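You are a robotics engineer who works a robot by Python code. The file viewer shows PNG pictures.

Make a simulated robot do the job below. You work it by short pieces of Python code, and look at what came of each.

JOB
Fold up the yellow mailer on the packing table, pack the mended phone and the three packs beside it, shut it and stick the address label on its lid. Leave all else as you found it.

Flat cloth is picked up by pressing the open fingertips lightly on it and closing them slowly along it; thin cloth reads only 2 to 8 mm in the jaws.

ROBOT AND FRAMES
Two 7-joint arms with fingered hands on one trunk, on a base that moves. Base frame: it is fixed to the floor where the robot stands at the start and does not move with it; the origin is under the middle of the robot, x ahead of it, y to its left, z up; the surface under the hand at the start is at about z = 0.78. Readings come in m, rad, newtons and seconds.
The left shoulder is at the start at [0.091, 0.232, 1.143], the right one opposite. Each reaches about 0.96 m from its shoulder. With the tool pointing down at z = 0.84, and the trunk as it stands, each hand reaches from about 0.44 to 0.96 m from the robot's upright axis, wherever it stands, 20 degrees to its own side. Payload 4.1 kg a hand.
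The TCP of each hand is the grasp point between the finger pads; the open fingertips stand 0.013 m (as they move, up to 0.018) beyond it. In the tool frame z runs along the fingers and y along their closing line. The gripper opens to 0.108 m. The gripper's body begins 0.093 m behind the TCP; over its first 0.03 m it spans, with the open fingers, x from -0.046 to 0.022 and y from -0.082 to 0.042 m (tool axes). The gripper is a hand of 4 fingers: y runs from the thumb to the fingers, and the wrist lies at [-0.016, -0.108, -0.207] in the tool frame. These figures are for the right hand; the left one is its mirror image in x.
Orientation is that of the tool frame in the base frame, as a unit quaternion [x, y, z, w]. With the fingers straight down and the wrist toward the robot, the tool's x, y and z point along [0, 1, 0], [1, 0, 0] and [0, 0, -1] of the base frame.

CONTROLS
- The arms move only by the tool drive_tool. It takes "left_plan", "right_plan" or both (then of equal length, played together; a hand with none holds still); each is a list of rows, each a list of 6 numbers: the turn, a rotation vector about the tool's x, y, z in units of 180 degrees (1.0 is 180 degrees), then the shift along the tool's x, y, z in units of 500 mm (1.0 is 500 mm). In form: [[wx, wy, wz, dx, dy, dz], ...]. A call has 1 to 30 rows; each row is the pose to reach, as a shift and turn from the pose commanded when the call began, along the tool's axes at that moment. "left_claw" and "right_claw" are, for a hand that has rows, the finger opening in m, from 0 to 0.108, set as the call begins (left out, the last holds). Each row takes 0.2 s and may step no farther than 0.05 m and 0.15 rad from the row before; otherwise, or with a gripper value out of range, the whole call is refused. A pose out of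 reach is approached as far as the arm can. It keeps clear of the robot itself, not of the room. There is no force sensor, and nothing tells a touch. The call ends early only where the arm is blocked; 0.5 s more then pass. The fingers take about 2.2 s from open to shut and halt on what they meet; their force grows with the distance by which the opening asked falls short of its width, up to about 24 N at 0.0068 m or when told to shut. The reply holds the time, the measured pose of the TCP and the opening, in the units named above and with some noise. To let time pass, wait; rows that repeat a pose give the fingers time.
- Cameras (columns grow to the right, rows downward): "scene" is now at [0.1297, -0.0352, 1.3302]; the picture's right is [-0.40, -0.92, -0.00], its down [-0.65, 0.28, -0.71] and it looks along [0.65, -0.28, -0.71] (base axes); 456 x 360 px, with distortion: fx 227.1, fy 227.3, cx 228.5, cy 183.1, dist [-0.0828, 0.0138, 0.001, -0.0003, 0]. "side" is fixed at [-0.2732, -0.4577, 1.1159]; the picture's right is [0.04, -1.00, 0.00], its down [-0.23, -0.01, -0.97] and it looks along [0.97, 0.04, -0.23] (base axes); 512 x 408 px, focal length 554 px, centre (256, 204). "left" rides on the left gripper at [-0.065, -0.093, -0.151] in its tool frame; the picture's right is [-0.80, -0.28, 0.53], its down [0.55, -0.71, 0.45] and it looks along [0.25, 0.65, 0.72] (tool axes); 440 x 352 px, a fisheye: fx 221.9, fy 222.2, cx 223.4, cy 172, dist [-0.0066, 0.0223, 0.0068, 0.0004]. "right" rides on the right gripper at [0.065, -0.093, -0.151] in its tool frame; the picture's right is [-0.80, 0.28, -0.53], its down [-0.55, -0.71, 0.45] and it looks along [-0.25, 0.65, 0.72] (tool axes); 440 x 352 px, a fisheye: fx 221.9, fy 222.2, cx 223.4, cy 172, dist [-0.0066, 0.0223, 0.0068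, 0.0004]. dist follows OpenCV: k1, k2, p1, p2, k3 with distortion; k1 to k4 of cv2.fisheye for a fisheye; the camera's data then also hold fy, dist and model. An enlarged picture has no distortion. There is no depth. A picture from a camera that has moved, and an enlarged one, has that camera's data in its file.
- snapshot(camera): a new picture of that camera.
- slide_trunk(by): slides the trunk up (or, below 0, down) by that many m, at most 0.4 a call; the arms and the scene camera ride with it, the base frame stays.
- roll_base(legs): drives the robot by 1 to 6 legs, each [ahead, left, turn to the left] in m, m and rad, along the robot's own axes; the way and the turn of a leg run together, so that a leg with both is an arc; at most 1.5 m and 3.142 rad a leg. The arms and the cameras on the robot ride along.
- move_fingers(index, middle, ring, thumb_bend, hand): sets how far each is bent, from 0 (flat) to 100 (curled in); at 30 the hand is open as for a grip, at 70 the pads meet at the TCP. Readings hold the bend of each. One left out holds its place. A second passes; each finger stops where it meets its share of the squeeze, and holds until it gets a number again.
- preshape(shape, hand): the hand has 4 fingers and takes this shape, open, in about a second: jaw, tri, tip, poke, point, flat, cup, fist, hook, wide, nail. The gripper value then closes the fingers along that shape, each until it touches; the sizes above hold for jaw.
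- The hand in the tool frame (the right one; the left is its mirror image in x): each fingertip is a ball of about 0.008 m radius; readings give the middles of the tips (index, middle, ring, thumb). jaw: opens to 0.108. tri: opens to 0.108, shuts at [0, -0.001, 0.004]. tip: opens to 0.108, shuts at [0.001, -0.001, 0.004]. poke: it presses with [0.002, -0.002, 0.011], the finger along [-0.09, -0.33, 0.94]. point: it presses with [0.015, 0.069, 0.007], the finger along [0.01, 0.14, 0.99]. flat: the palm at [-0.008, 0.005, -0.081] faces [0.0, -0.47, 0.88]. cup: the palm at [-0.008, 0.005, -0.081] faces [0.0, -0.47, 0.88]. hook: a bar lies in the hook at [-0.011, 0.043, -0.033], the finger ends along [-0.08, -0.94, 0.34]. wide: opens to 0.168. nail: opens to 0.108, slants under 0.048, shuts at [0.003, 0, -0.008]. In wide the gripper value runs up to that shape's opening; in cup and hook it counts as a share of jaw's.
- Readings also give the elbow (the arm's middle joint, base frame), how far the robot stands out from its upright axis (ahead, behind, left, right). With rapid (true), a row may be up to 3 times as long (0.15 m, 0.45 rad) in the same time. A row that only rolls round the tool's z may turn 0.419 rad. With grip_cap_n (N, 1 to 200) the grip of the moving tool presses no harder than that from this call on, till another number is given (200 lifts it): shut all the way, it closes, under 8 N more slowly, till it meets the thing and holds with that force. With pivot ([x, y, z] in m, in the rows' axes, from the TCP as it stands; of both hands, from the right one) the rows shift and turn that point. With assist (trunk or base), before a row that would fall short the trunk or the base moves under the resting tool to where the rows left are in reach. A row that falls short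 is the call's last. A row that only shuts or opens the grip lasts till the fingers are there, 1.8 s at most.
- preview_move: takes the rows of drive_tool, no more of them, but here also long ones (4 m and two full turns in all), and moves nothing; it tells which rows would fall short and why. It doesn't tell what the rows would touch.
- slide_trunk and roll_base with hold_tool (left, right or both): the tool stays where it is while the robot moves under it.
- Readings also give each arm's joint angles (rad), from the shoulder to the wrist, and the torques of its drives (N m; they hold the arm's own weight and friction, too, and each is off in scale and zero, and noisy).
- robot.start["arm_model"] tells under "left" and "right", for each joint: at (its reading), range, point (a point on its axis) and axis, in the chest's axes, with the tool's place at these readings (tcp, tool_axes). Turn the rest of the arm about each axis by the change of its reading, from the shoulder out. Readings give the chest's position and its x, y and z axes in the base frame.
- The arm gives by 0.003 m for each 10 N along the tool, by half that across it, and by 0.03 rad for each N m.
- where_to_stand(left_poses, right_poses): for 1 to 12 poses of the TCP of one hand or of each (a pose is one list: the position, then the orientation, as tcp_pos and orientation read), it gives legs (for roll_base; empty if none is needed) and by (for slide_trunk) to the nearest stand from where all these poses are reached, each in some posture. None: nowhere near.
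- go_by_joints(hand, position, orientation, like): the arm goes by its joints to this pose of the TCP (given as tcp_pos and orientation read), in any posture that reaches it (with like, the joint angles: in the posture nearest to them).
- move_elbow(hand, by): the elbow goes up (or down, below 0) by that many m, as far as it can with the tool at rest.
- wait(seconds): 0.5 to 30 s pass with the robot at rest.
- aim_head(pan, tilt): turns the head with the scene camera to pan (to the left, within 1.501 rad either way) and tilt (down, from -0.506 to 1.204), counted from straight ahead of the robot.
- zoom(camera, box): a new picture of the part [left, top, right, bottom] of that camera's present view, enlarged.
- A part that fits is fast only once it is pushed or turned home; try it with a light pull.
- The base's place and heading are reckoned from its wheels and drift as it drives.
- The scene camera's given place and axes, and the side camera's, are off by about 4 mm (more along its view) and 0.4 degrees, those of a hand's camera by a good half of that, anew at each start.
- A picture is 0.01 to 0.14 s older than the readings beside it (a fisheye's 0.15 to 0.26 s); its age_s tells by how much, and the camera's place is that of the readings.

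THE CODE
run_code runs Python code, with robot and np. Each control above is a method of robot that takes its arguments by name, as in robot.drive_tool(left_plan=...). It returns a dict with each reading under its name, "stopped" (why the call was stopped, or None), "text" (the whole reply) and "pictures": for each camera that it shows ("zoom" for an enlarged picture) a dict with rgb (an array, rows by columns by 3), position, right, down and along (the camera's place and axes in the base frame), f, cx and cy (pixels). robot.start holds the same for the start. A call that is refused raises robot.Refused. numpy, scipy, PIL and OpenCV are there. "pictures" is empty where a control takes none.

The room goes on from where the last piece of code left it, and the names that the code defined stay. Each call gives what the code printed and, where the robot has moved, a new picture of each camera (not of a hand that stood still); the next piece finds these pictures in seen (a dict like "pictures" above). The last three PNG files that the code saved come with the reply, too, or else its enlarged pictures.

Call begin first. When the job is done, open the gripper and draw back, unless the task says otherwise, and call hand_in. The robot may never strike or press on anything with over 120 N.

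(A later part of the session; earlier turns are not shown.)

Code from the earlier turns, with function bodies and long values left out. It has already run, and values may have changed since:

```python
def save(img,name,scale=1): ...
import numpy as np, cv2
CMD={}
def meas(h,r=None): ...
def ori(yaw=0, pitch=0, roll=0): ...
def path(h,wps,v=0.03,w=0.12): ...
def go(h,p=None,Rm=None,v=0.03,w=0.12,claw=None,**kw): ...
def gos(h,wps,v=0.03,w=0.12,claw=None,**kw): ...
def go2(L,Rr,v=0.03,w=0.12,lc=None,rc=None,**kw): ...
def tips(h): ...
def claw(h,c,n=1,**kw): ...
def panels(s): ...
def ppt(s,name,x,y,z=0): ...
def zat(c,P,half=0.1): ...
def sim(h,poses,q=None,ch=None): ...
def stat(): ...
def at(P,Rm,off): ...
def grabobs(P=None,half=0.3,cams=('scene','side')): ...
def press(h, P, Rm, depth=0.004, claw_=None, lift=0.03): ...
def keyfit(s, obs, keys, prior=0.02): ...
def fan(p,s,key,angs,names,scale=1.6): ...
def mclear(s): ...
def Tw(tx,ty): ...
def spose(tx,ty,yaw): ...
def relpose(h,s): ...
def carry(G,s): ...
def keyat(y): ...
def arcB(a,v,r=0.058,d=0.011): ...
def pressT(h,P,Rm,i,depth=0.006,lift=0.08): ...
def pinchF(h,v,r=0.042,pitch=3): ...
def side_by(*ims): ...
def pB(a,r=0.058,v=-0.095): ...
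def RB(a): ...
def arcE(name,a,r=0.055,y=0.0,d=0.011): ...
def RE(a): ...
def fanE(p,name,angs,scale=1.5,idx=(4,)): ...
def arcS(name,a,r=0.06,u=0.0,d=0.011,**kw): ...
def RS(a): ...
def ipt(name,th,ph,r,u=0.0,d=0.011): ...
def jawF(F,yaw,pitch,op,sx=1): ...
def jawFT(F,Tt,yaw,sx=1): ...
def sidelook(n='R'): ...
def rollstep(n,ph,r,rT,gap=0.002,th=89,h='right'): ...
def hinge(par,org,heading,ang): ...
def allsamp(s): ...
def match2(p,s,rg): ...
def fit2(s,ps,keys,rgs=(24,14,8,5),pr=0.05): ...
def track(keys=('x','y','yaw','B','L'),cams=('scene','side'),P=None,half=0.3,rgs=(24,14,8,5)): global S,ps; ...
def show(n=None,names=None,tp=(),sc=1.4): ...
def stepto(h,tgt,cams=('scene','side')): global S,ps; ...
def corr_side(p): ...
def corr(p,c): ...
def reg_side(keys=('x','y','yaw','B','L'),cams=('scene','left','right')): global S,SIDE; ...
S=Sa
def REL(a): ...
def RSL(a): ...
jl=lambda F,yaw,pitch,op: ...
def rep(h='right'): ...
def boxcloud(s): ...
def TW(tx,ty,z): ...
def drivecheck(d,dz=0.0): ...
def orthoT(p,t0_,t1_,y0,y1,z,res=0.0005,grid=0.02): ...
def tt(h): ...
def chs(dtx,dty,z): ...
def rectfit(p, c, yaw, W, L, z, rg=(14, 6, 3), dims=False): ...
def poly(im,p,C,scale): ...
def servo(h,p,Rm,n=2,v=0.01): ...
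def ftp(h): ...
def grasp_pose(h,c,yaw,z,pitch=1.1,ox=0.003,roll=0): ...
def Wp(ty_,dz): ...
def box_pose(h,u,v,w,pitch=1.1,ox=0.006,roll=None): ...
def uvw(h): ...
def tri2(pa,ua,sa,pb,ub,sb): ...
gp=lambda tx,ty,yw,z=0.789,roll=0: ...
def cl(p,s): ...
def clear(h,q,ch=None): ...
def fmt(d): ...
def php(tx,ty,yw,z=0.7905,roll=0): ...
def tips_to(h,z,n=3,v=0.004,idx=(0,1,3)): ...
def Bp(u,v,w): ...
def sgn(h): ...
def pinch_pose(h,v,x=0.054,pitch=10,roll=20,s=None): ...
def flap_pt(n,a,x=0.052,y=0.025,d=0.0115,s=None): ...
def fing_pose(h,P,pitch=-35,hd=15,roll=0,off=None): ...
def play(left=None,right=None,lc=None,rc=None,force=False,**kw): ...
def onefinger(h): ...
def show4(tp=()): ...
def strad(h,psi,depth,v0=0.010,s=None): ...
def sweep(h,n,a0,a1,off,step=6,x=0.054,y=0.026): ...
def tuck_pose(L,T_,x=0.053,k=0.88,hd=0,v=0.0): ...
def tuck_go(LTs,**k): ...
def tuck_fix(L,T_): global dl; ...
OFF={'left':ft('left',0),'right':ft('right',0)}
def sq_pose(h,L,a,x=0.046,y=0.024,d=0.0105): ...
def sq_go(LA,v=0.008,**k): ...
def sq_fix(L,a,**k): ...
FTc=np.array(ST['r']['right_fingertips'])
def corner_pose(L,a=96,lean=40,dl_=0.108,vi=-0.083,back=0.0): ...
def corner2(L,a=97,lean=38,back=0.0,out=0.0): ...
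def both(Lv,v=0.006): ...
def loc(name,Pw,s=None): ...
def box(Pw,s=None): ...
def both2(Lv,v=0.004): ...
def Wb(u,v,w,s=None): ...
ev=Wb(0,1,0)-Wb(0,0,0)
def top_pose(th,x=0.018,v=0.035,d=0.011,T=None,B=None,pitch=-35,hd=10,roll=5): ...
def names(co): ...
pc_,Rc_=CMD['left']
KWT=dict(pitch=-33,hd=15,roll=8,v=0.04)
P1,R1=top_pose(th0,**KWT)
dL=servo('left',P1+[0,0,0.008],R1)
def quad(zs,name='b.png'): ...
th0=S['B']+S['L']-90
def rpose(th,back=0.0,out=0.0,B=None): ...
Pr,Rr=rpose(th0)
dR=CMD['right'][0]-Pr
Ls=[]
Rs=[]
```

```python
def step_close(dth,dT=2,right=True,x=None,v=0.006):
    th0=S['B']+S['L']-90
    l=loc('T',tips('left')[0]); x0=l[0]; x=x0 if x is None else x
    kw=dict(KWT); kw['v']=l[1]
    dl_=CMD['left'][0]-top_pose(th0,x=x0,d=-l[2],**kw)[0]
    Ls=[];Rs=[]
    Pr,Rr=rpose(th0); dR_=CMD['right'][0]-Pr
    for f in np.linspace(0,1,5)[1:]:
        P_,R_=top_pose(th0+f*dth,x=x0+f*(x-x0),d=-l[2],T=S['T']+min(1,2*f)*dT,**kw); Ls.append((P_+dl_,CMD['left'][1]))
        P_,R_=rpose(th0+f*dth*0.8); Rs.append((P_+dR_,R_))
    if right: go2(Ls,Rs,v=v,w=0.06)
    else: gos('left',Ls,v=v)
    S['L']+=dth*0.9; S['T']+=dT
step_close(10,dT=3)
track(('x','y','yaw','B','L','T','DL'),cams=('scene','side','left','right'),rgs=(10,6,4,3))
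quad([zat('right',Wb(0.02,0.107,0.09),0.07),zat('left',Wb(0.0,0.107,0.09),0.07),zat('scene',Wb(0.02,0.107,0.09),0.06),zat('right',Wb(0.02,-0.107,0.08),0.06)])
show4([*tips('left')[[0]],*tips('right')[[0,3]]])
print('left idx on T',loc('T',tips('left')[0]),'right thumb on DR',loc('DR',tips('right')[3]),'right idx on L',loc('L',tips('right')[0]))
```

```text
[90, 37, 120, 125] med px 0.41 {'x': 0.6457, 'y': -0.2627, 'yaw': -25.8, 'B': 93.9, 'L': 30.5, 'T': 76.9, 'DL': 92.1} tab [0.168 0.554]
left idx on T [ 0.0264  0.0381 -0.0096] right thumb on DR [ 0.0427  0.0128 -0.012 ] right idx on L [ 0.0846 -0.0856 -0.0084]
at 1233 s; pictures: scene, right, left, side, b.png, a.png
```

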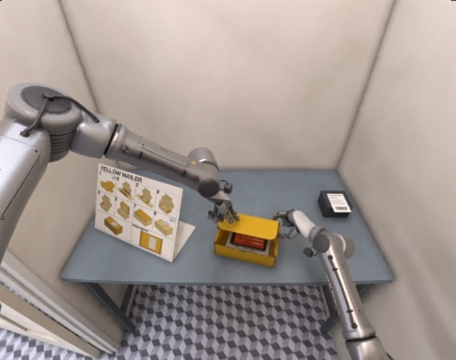

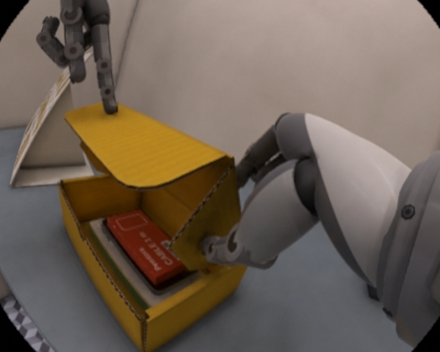

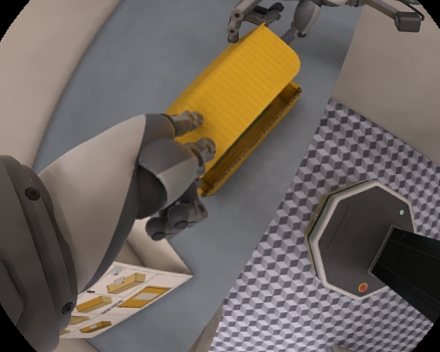

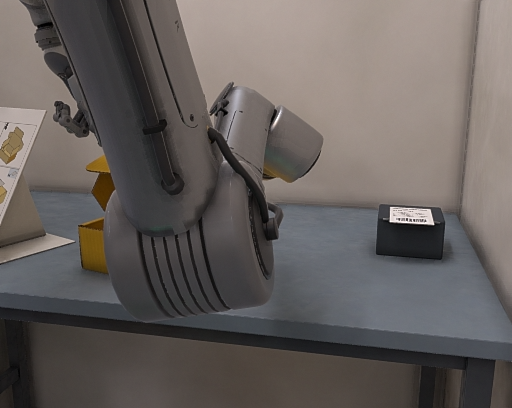

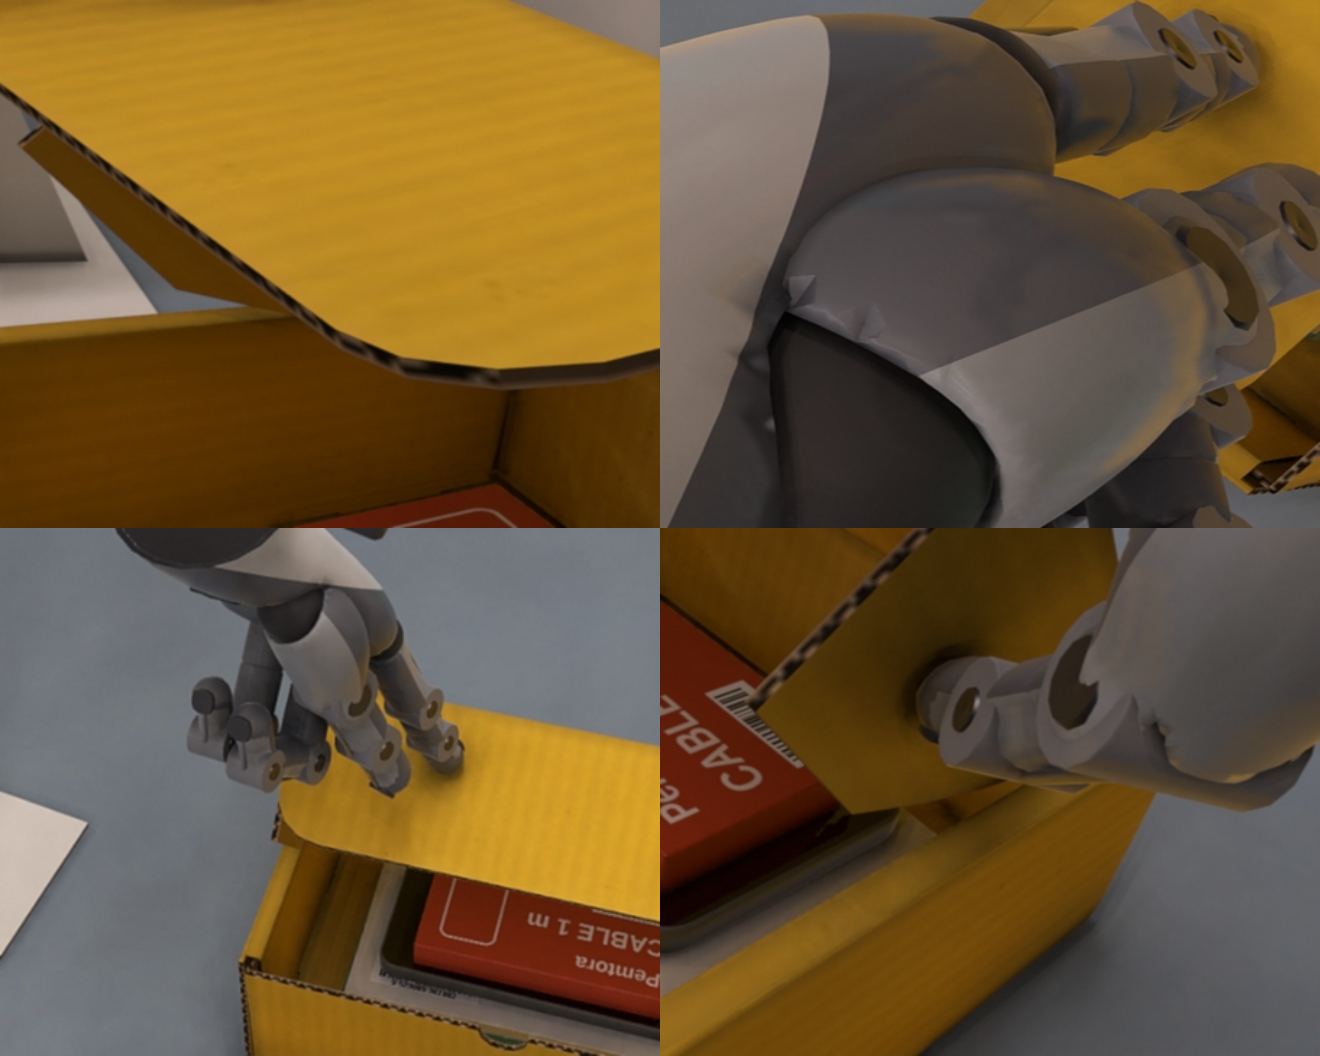

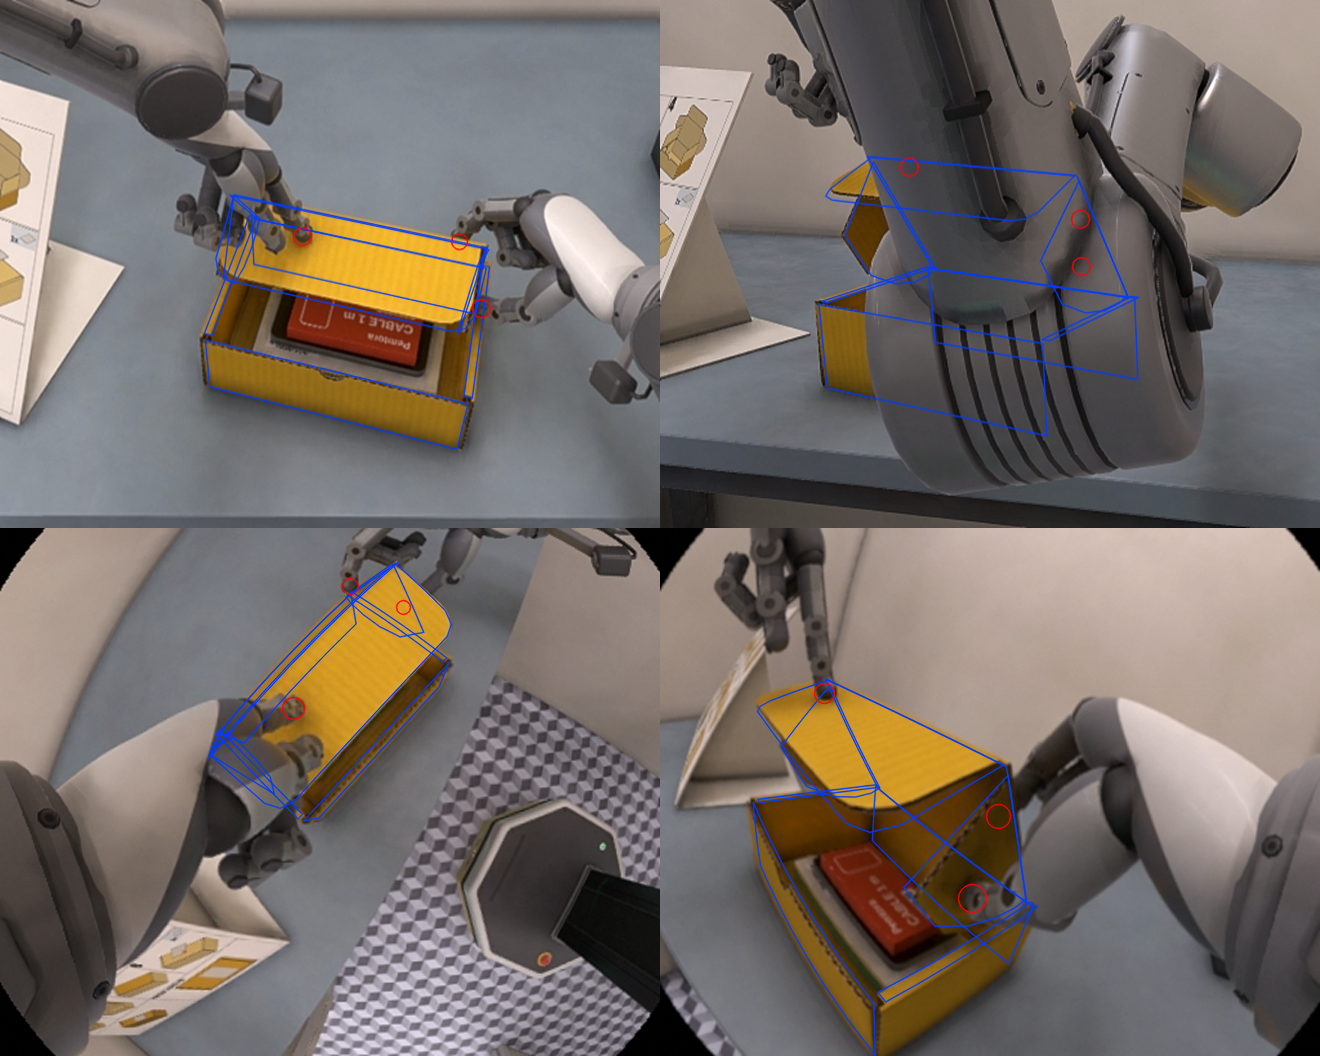

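```python
def press_pose(th,d=0.105,v=-0.035,gap=0.0,hd=60,pitch=5,roll=-12,B=None):
    s=dict(S)
    if B is not None: s['B']=B
    s['L']=th+90-s['B']
    return at(ppt(s,'L',d,v,-0.011-gap),ori(S['yaw']+hd,pitch,roll),np.array([0.004,0.0,0.004]))
pr_,Rr_=CMD['right']
ev=Wb(0,1,0)-Wb(0,0,0); eu=Wb(1,0,0)-Wb(0,0,0)
print('tool axes in box',np.round(box(Wb(0,0,0)+Rr_.T),2))
th0=S['B']+S['L']-90
for hd in (45,60,75):
  for pitch,roll in ((5,-12),(20,-12),(20,-25)):
    kw=dict(hd=hd,pitch=pitch,roll=roll)
    Pp,Rp=press_pose(th0,gap=0.03,**kw)
    w=[(pr_-ev*0.05+eu*0.006,Rr_),at(Wb(0.07,-0.16,0.20),Rp,np.zeros(3)),(Pp,Rp)]+[press_pose(a,**kw) for a in (th0,45,55,70,90)]
    d_=sim('right',path('right',w)[::4])
    print(hd,pitch,roll,fmt(d_),'z',np.round(box(Wb(0,0,0)+Rp[:,2]),2),'cam',np.round(box(press_pose(55,**kw)[0]+Rp@[0.065,-0.093,-0.151]),3))
```

```text
tool axes in box [[-0.63  0.68  0.37]
 [ 0.75  0.43  0.5 ]
 [ 0.18  0.59 -0.78]]
45 5 -12 err 0.000 lim 0.576 wall 0.206 board 0.241 table 0.177 q6min 0.76 q [ 0.39  0.17 -0.46  1.69  0.1  -1.21  0.04] z [ 0.21 -0.08 -0.97] cam [-0.15  -0.046  0.274]
45 20 -12 err 0.000 lim 0.478 wall 0.214 board 0.244 table 0.177 q6min 0.76 q [ 0.18  0.08 -0.36  1.73  0.08 -0.86 -0.17] z [ 0.38  0.1  -0.92] cam [-0.169 -0.075  0.242]
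45 20 -25 err 0.000 lim 0.384 wall 0.221 board 0.243 table 0.147 q6min 0.69 q [ 0.1  -0.02 -0.38  1.62 -0.21 -0.69 -0.24] z [ 0.52 -0.04 -0.85] cam [-0.183 -0.061  0.221]
60 5 -12 err 0.000 lim 0.658 wall 0.169 board 0.240 table 0.177 q6min 0.76 q [ 0.42  0.29 -0.49  1.71  0.38 -1.15 -0.18] z [ 0.22 -0.03 -0.97] cam [-0.142 -0.082  0.274]
60 20 -12 err 0.000 lim 0.643 wall 0.176 board 0.244 table 0.177 q6min 0.76 q [ 0.24  0.24 -0.39  1.75  0.47 -0.86 -0.41] z [ 0.34  0.2  -0.92] cam [-0.153 -0.115  0.242]
60 20 -25 err 0.000 lim 0.555 wall 0.177 board 0.244 table 0.147 q6min 0.70 q [ 0.15  0.15 -0.42  1.69  0.22 -0.7  -0.53] z [ 0.51  0.1  -0.85] cam [-0.171 -0.105  0.221]
75 5 -12 err 0.000 lim 0.658 wall 0.146 board 0.240 table 0.155 q6min 0.76 q [ 0.39  0.35 -0.55  1.64  0.62 -1.01 -0.47] z [ 0.22  0.03 -0.97] cam [-0.125 -0.114  0.274]
75 20 -12 err 0.000 lim 0.658 wall 0.137 board 0.243 table 0.154 q6min 0.76 q [ 0.3   0.37 -0.45  1.65  0.89 -0.8  -0.75] z [ 0.28  0.28 -0.92] cam [-0.128 -0.149  0.242]
75 20 -25 err 0.000 lim 0.658 wall 0.145 board 0.244 table 0.161 q6min 0.75 q [ 0.24  0.33 -0.45  1.73  0.67 -0.75 -0.8 ] z [ 0.47  0.23 -0.85] cam [-0.147 -0.144  0.221]
at 1233 s; pictures: none, as the robot has not moved
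```

```python
KWP=dict(hd=65,pitch=18,roll=18)
Pp,Rp=press_pose(th0,gap=0.03,**KWP)
w=[(pr_-ev*0.05+eu*0.006,Rr_),at(Wb(0.065,-0.16,0.20),Rp,np.zeros(3)),(Pp,Rp)]+[press_pose(a,**KWP) for a in (th0,45,55,70,90)]
d_=sim('right',path('right',w)[::4]); print(fmt(d_),np.round(box(Wb(0,0,0)+Rp[:,2]),2))
assert d_['err']<0.002
go('right',pr_-ev*0.022+eu*0.004,Rr_,v=0.008)
go('right',*w[0],v=0.02)
go('right',w[0][0]+eu*0.02+[0,0,0.04],Rr_,v=0.02)
claw('right',0.0,3,grip_cap_n=10)
go('right',*w[1],v=0.025)
S['DR']=88
track(('x','y','yaw','B','L','T'),cams=('scene','side','left','right'),rgs=(10,6,4,3))
show4([*tips('left')[[0]],*tips('right')[[0,3]]])
print('left idx on T',loc('T',tips('left')[0])); uvw('right'); print(np.round((tips('right')-meas('right')[0])@meas('right')[1],4))
```

```text
err 0.000 lim 0.658 wall 0.161 board 0.231 table 0.161 q6min 0.76 q [ 0.4   0.35 -0.32  1.5   1.14 -1.   -0.44] [-0.14  0.4  -0.9 ]
[102, 164, 131, 150] med px 0.43 {'x': 0.6463, 'y': -0.2628, 'yaw': -25.9, 'B': 93.9, 'L': 32.3, 'T': 70.0} tab [0.169 0.554]
left idx on T [ 0.0254  0.0367 -0.0091]
right 0.0002 [[0.0628, -0.1537, 0.1995], [0.0766, -0.1899, 0.25], [0.0914, -0.2031, 0.2512], [0.0567, -0.1658, 0.1961]]
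[[ 0.0021  0.0042  0.0048]
 [-0.0089 -0.004  -0.0573]
 [-0.0266 -0.0073 -0.0657]
 [ 0.0015 -0.0097  0.0039]]
at 1240 s; pictures: scene, right, side, a.png
```

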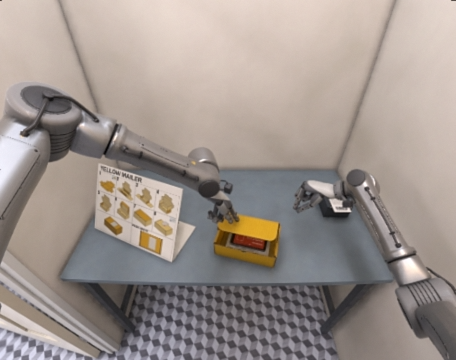

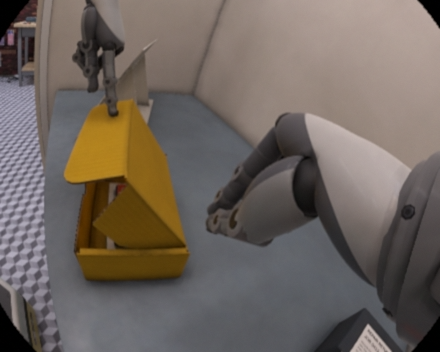

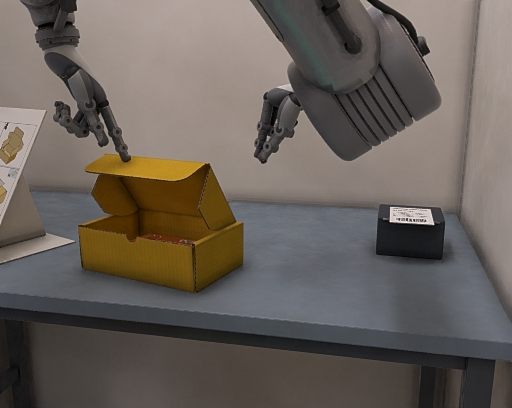

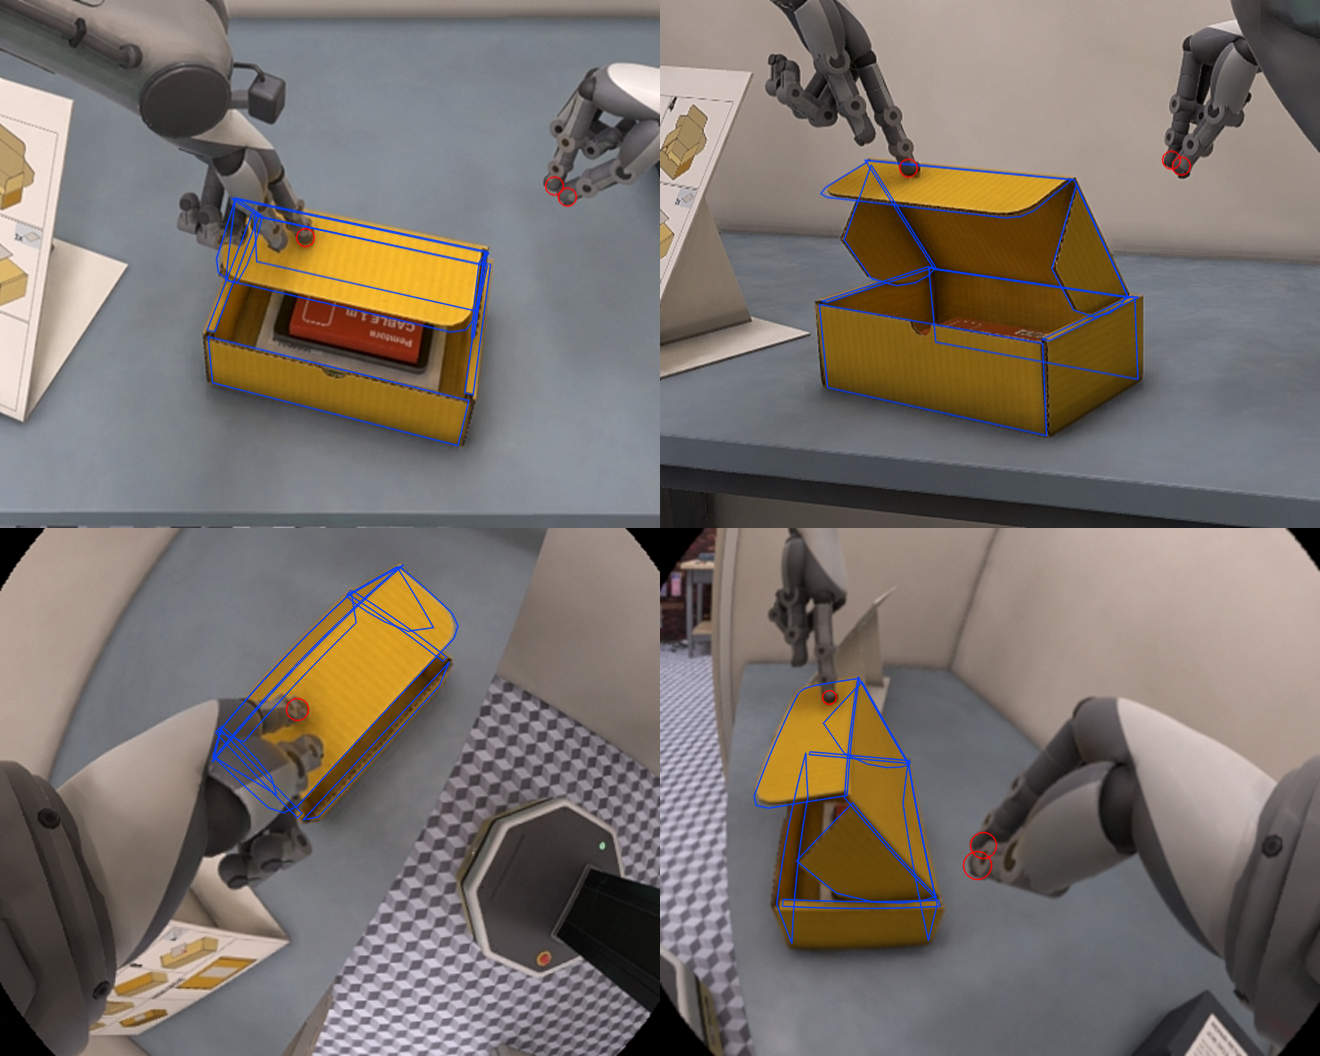

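```python
def press_pose(th,d=0.110,v=-0.035,gap=0.0,hd=65,pitch=18,roll=18,B=None):
    s=dict(S)
    if B is not None: s['B']=B
    s['L']=th+90-s['B']
    return at(ppt(s,'L',d,v,-0.011-gap),ori(S['yaw']+hd,pitch,roll),np.array([0.002,-0.005,0.0045]))
th0=S['B']+S['L']-90
go('right',*press_pose(th0,gap=0.025),v=0.02)
dR=servo('right',*press_pose(th0,gap=0.004))
print(dR,[np.round(loc('L',t_),4) for t_ in tips('right')[[0,3]]])
l=loc('T',tips('left')[0]); kw=dict(KWT); kw['v']=l[1]
dl_=CMD['left'][0]-top_pose(th0,x=l[0],d=-l[2],**kw)[0]
Ls=[];Rs=[]
for th in np.linspace(th0,50,6)[1:]:
    P_,R_=top_pose(th,x=l[0]-0.002*(th-th0)/14,d=-l[2],T=S['T'],**kw); Ls.append((P_+dl_,CMD['left'][1]))
    P_,R_=press_pose(th,gap=0.004*(50-th)/14); Rs.append((P_+dR,R_))
go2(Ls,Rs,v=0.006,w=0.06)
S['L']=50+90-S['B']
track(('x','y','yaw','B','L','T'),cams=('scene','side','left','right'),rgs=(10,6,4,3))
show4([*tips('left')[[0]],*tips('right')[[0,3]]])
print('left idx on T',loc('T',tips('left')[0]),[np.round(loc('L',t_),4) for t_ in tips('right')[[0,3]]])
```

```text
[ 0.0002  0.     -0.0009] [array([ 0.1095, -0.0294, -0.0187]), array([ 0.1094, -0.0403, -0.0122])]
[99, 148, 94, 64] med px 0.41 {'x': 0.648, 'y': -0.2631, 'yaw': -25.8, 'B': 94.1, 'L': 47.9, 'T': 68.5} tab [0.171 0.554]
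left idx on T [ 0.0228  0.0384 -0.0128] [array([ 0.1095, -0.0292, -0.0193]), array([ 0.1109, -0.0384, -0.0143])]
at 1247 s; pictures: scene, right, left, side, a.png
```

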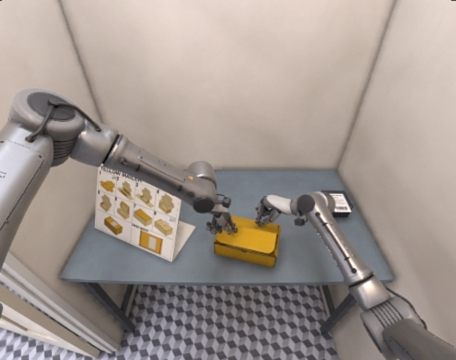

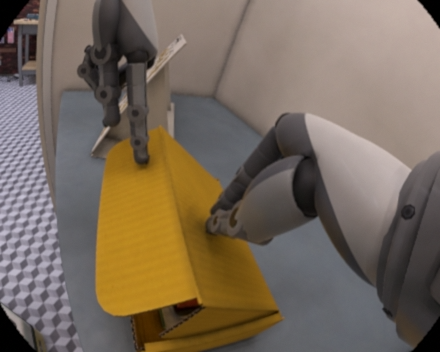

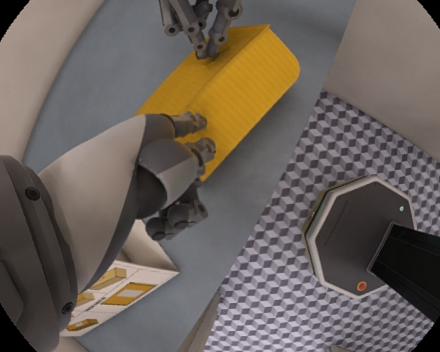

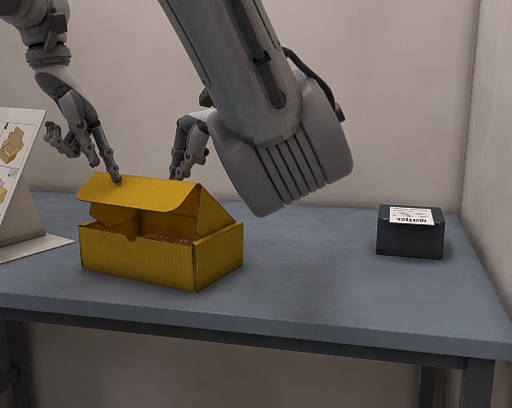

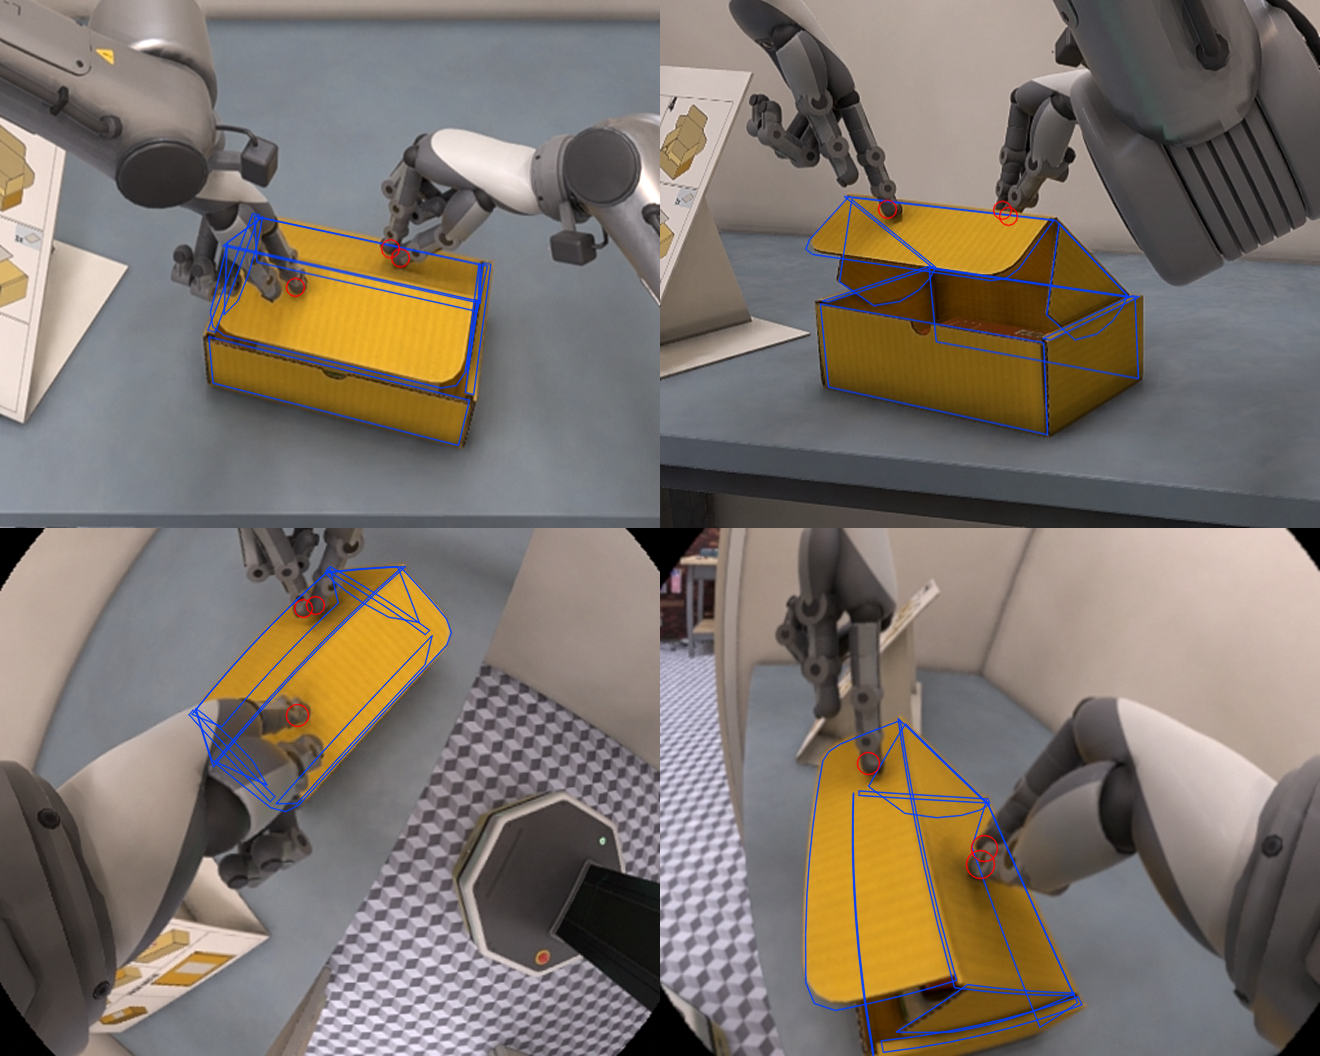

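```python
Pp,Rp=press_pose(53); go('right',Pp+dR,Rp,v=0.004)
def push_pose(th,T,x=0.052,v=0.005,gap=0.0,B=None,pitch=-17,hd=15,roll=8):
    return top_pose(th,x=x,v=v,d=0.011+gap,T=T,B=B,pitch=pitch,hd=hd,roll=roll)
nT=-panels(S)['T'][0][:3,2]
w=[(CMD['left'][0]+nT*0.022,CMD['left'][1]),push_pose(53,56,gap=0.012)]
w2=[push_pose(53,T_,x=np.interp(T_,[58,102],[0.054,0.048])) for T_ in (58,70,80,90,102)]
print(fmt(sim('left',path('left',w+w2)[::3])))
go('left',*w[0],v=0.008)
go('left',*w[1],v=0.02)
S['T']=57
track(('x','y','yaw','B','L','T'),cams=('scene','side','left','right'),rgs=(10,6,4,3))
show4([*tips('left')[[0]],*tips('right')[[0,3]]])
print('left idx on T',loc('T',tips('left')[0]),[np.round(loc('L',t_),4) for t_ in tips('right')[[0,3]]]); stat()
```

```text
err 0.000 lim 0.485 wall 0.210 board 0.151 table 0.189 q6min 0.63 q [ 1.45  0.63 -2.06  1.93  0.73 -0.63  1.58]
[107, 146, 91, 64] med px 0.37 {'x': 0.6475, 'y': -0.2631, 'yaw': -25.8, 'B': 93.1, 'L': 51.5, 'T': 57.6} tab [0.17  0.554]
left idx on T [ 0.0527  0.0039 -0.0306] [array([ 0.1079, -0.0285, -0.0188]), array([ 0.1101, -0.0386, -0.0127])]
left [ 0.4826 -0.1339  0.9558] err [-3.2  1.   1.8] rot [0.3 0.2 0.2] fingers 0.034 q [ 1.46  0.69 -2.    2.05  0.75 -0.71  1.56] elb [0.49 0.22 1.38] clr [0.2  0.19 0.22]
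right [ 0.6263 -0.2906  0.9381] err [-0.2 -0.8  0.9] rot [-0.3 -0.1  0. ] tip 0.0002 q [ 0.45  0.36 -0.29  1.57  1.11 -1.07 -0.35] elb [ 0.19 -0.46  1.06] clr [0.22 0.28 0.21]
at 1253 s; pictures: scene, right, left, side, a.png
```

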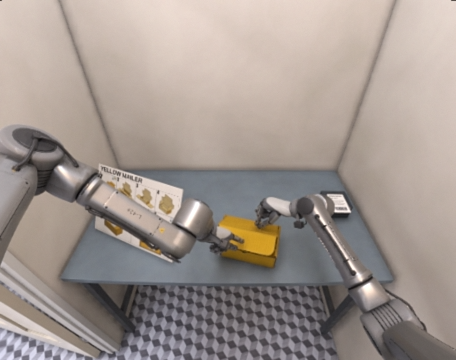

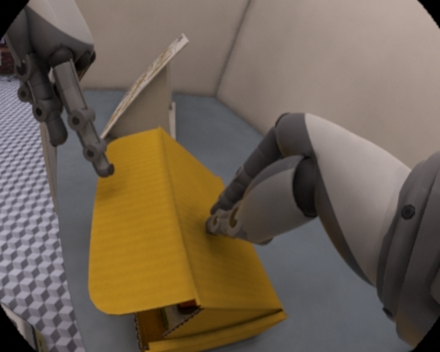

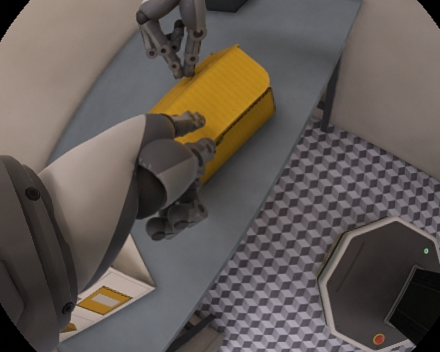

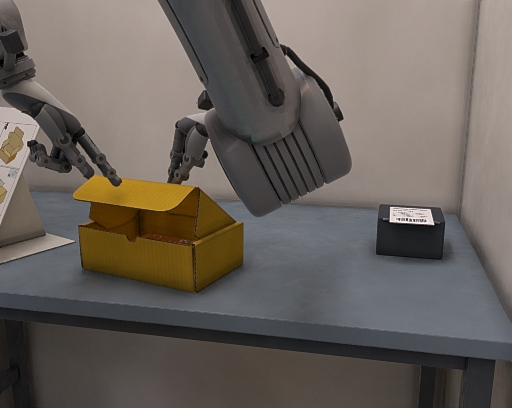

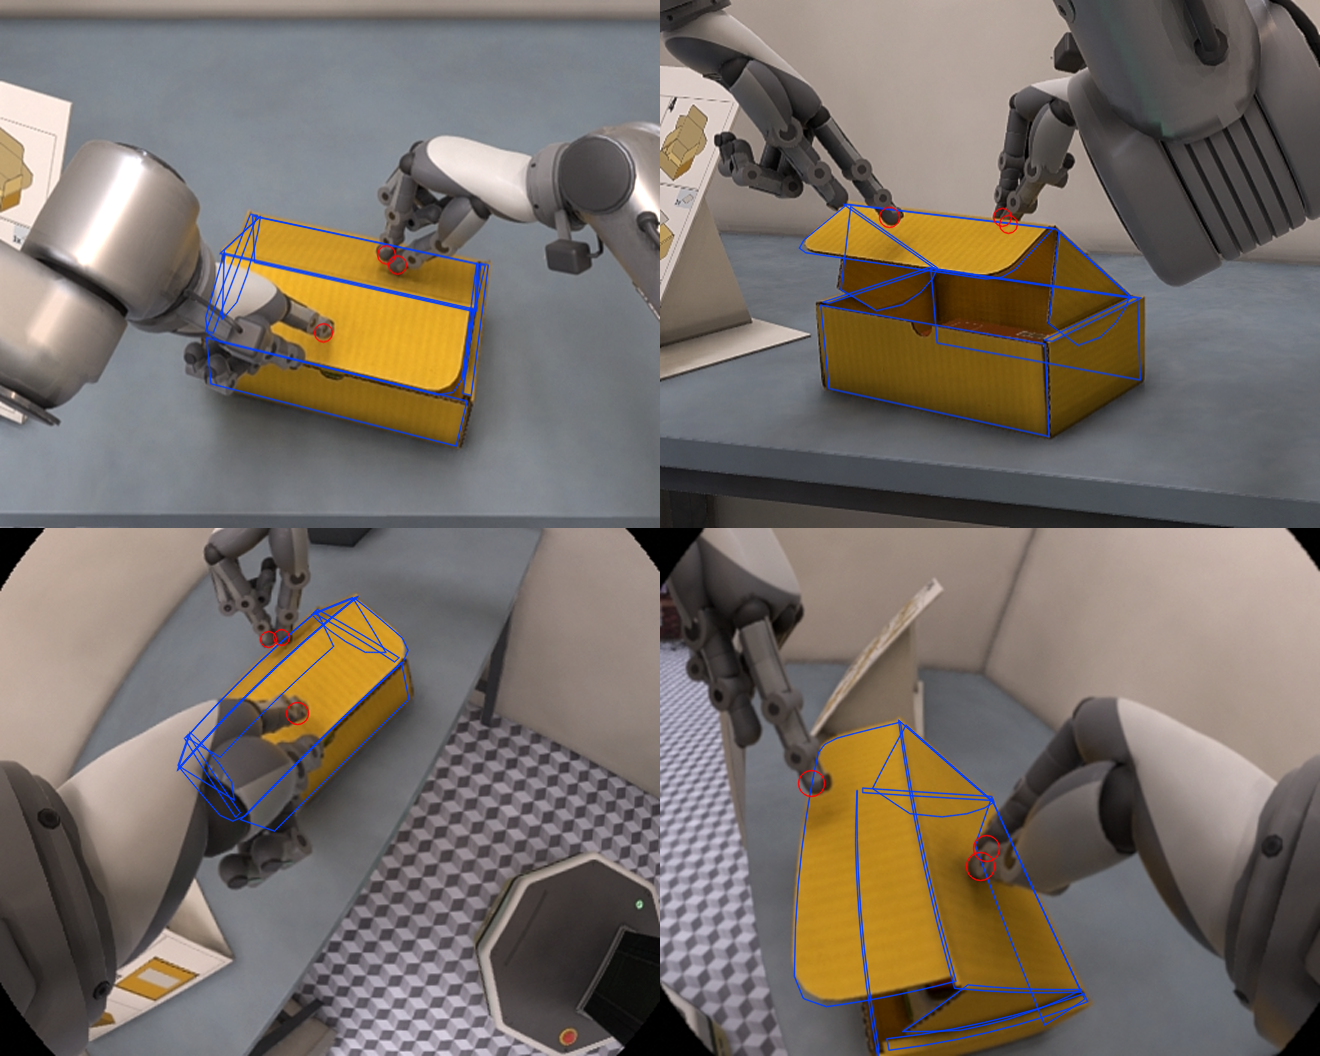

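```python
thh=54.5
dL=servo('left',*push_pose(thh,57.6,x=0.054,gap=0.004)); print(dL)
gos('left',[(lambda a:(a[0]+dL,a[1]))(push_pose(thh,T_,x=np.interp(T_,[58,102],[0.054,0.047]))) for T_ in (58,66,74,80,86)],v=0.006)
S['T']=84
def edge():
    e=box(np.array([ppt(S,'T',0.069,0,-0.0015),ppt(S,'T',0,0,0)])); f=box(ppt(S,'F',0.078,0,0.0015)) 
    print('theta %.1f edge u,w'%(S['B']+S['L']-90),np.round(e[0,[0,2]],4),'crease',np.round(e[1,[0,2]],4),'F rim',np.round(f[[0,2]],4))
def chk(rgs=(10,6,4,3),keys=('x','y','yaw','B','L','T')):
    track(keys,cams=('scene','side','left','right'),rgs=rgs)
    show4([*tips('left')[[0]],*tips('right')[[0,3]]])
    print('left idx on T',np.round(loc('T',tips('left')[0]),4),'box',np.round(box(tips('left')[0]),4),[np.round(loc('L',t_),4) for t_ in tips('right')[[0,3]]]); edge()
chk()
```

```text
[ 0.0027 -0.0009 -0.0027]
[105, 128, 96, 65] med px 0.39 {'x': 0.6493, 'y': -0.2645, 'yaw': -25.9, 'B': 93.2, 'L': 52.8, 'T': 83.4} tab [0.172 0.553]
left idx on T [ 0.0501  0.0025 -0.0123] box [-0.0903  0.0025  0.1255] [array([ 0.1092, -0.0281, -0.0199]), array([ 0.1115, -0.0381, -0.0138])]
theta 56.0 edge u,w [-0.0944  0.1041] crease [-0.0483  0.1555] F rim [-0.0746  0.0766]
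at 1259 s; pictures: scene, left, side, a.png
```

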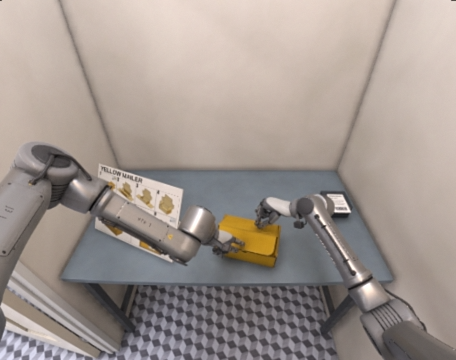

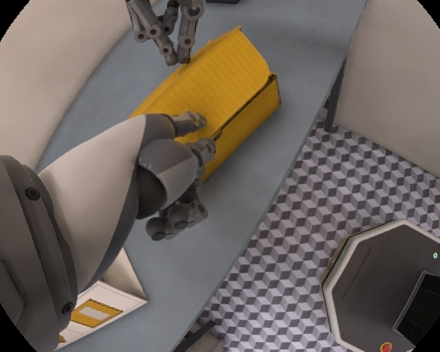

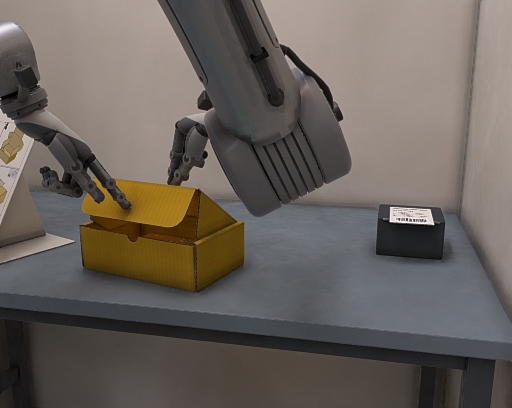

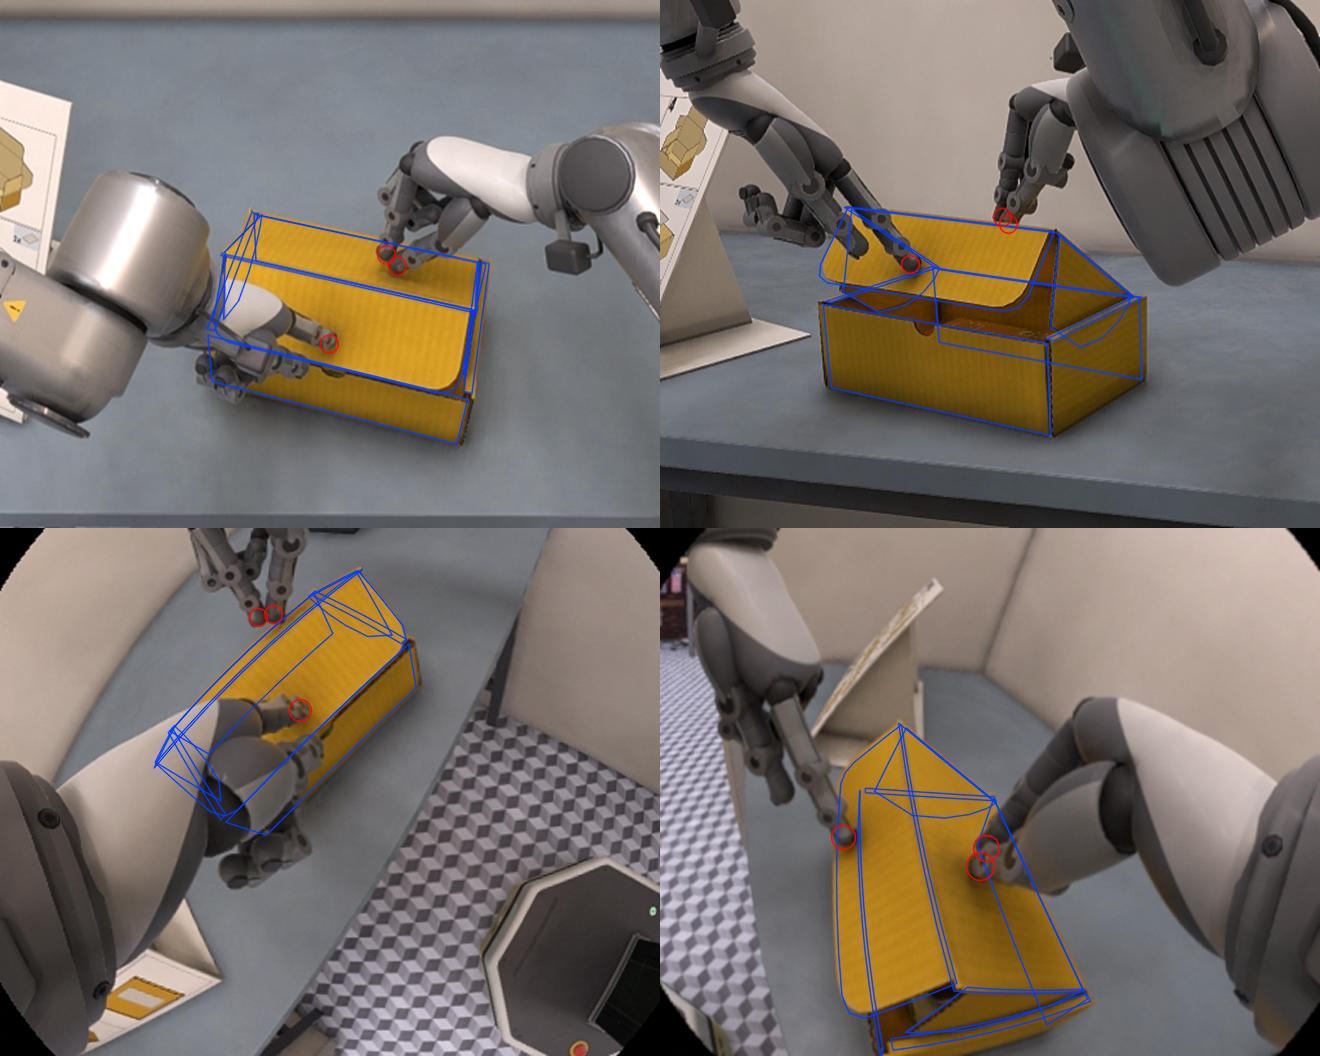

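```python
def push_to(th1,T1,x1,n=4,v=0.005,right=False):
    th0=S['B']+S['L']-90; T0=S['T']; l=loc('T',tips('left')[0])
    base=push_pose(th0,T0,x=l[0],v=l[1],gap=-l[2]-0.011)[0]; dl_=CMD['left'][0]-base
    baser=press_pose(th0)[0]; dr_=CMD['right'][0]-baser
    Ls=[];Rs=[]
    for f in np.linspace(0,1,n+1)[1:]:
        Ls.append((push_pose(th0+f*(th1-th0),T0+f*(T1-T0),x=l[0]+f*(x1-l[0]),v=l[1],gap=-l[2]-0.011)[0]+dl_,CMD['left'][1]))
        Rs.append((press_pose(th0+f*(th1-th0))[0]+dr_,CMD['right'][1]))
    if right: go2(Ls,Rs,v=v,w=0.06)
    else: gos('left',Ls,v=v)
    S['L']=th1+90-S['B']; S['T']=T1
push_to(55.5,98,0.047)
chk()
```

```text
[106, 114, 86, 69] med px 0.43 {'x': 0.6569, 'y': -0.2689, 'yaw': -26.7, 'B': 93.4, 'L': 54.4, 'T': 86.8} tab [0.18 0.55]
left idx on T [ 0.0506  0.0031 -0.0135] box [-0.0914  0.0031  0.1184] [array([ 0.1156, -0.0276, -0.0193]), array([ 0.1179, -0.0377, -0.0133])]
theta 57.8 edge u,w [-0.0923  0.0964] crease [-0.051   0.1518] F rim [-0.0746  0.0766]
at 1263 s; pictures: scene, left, side, a.png
```

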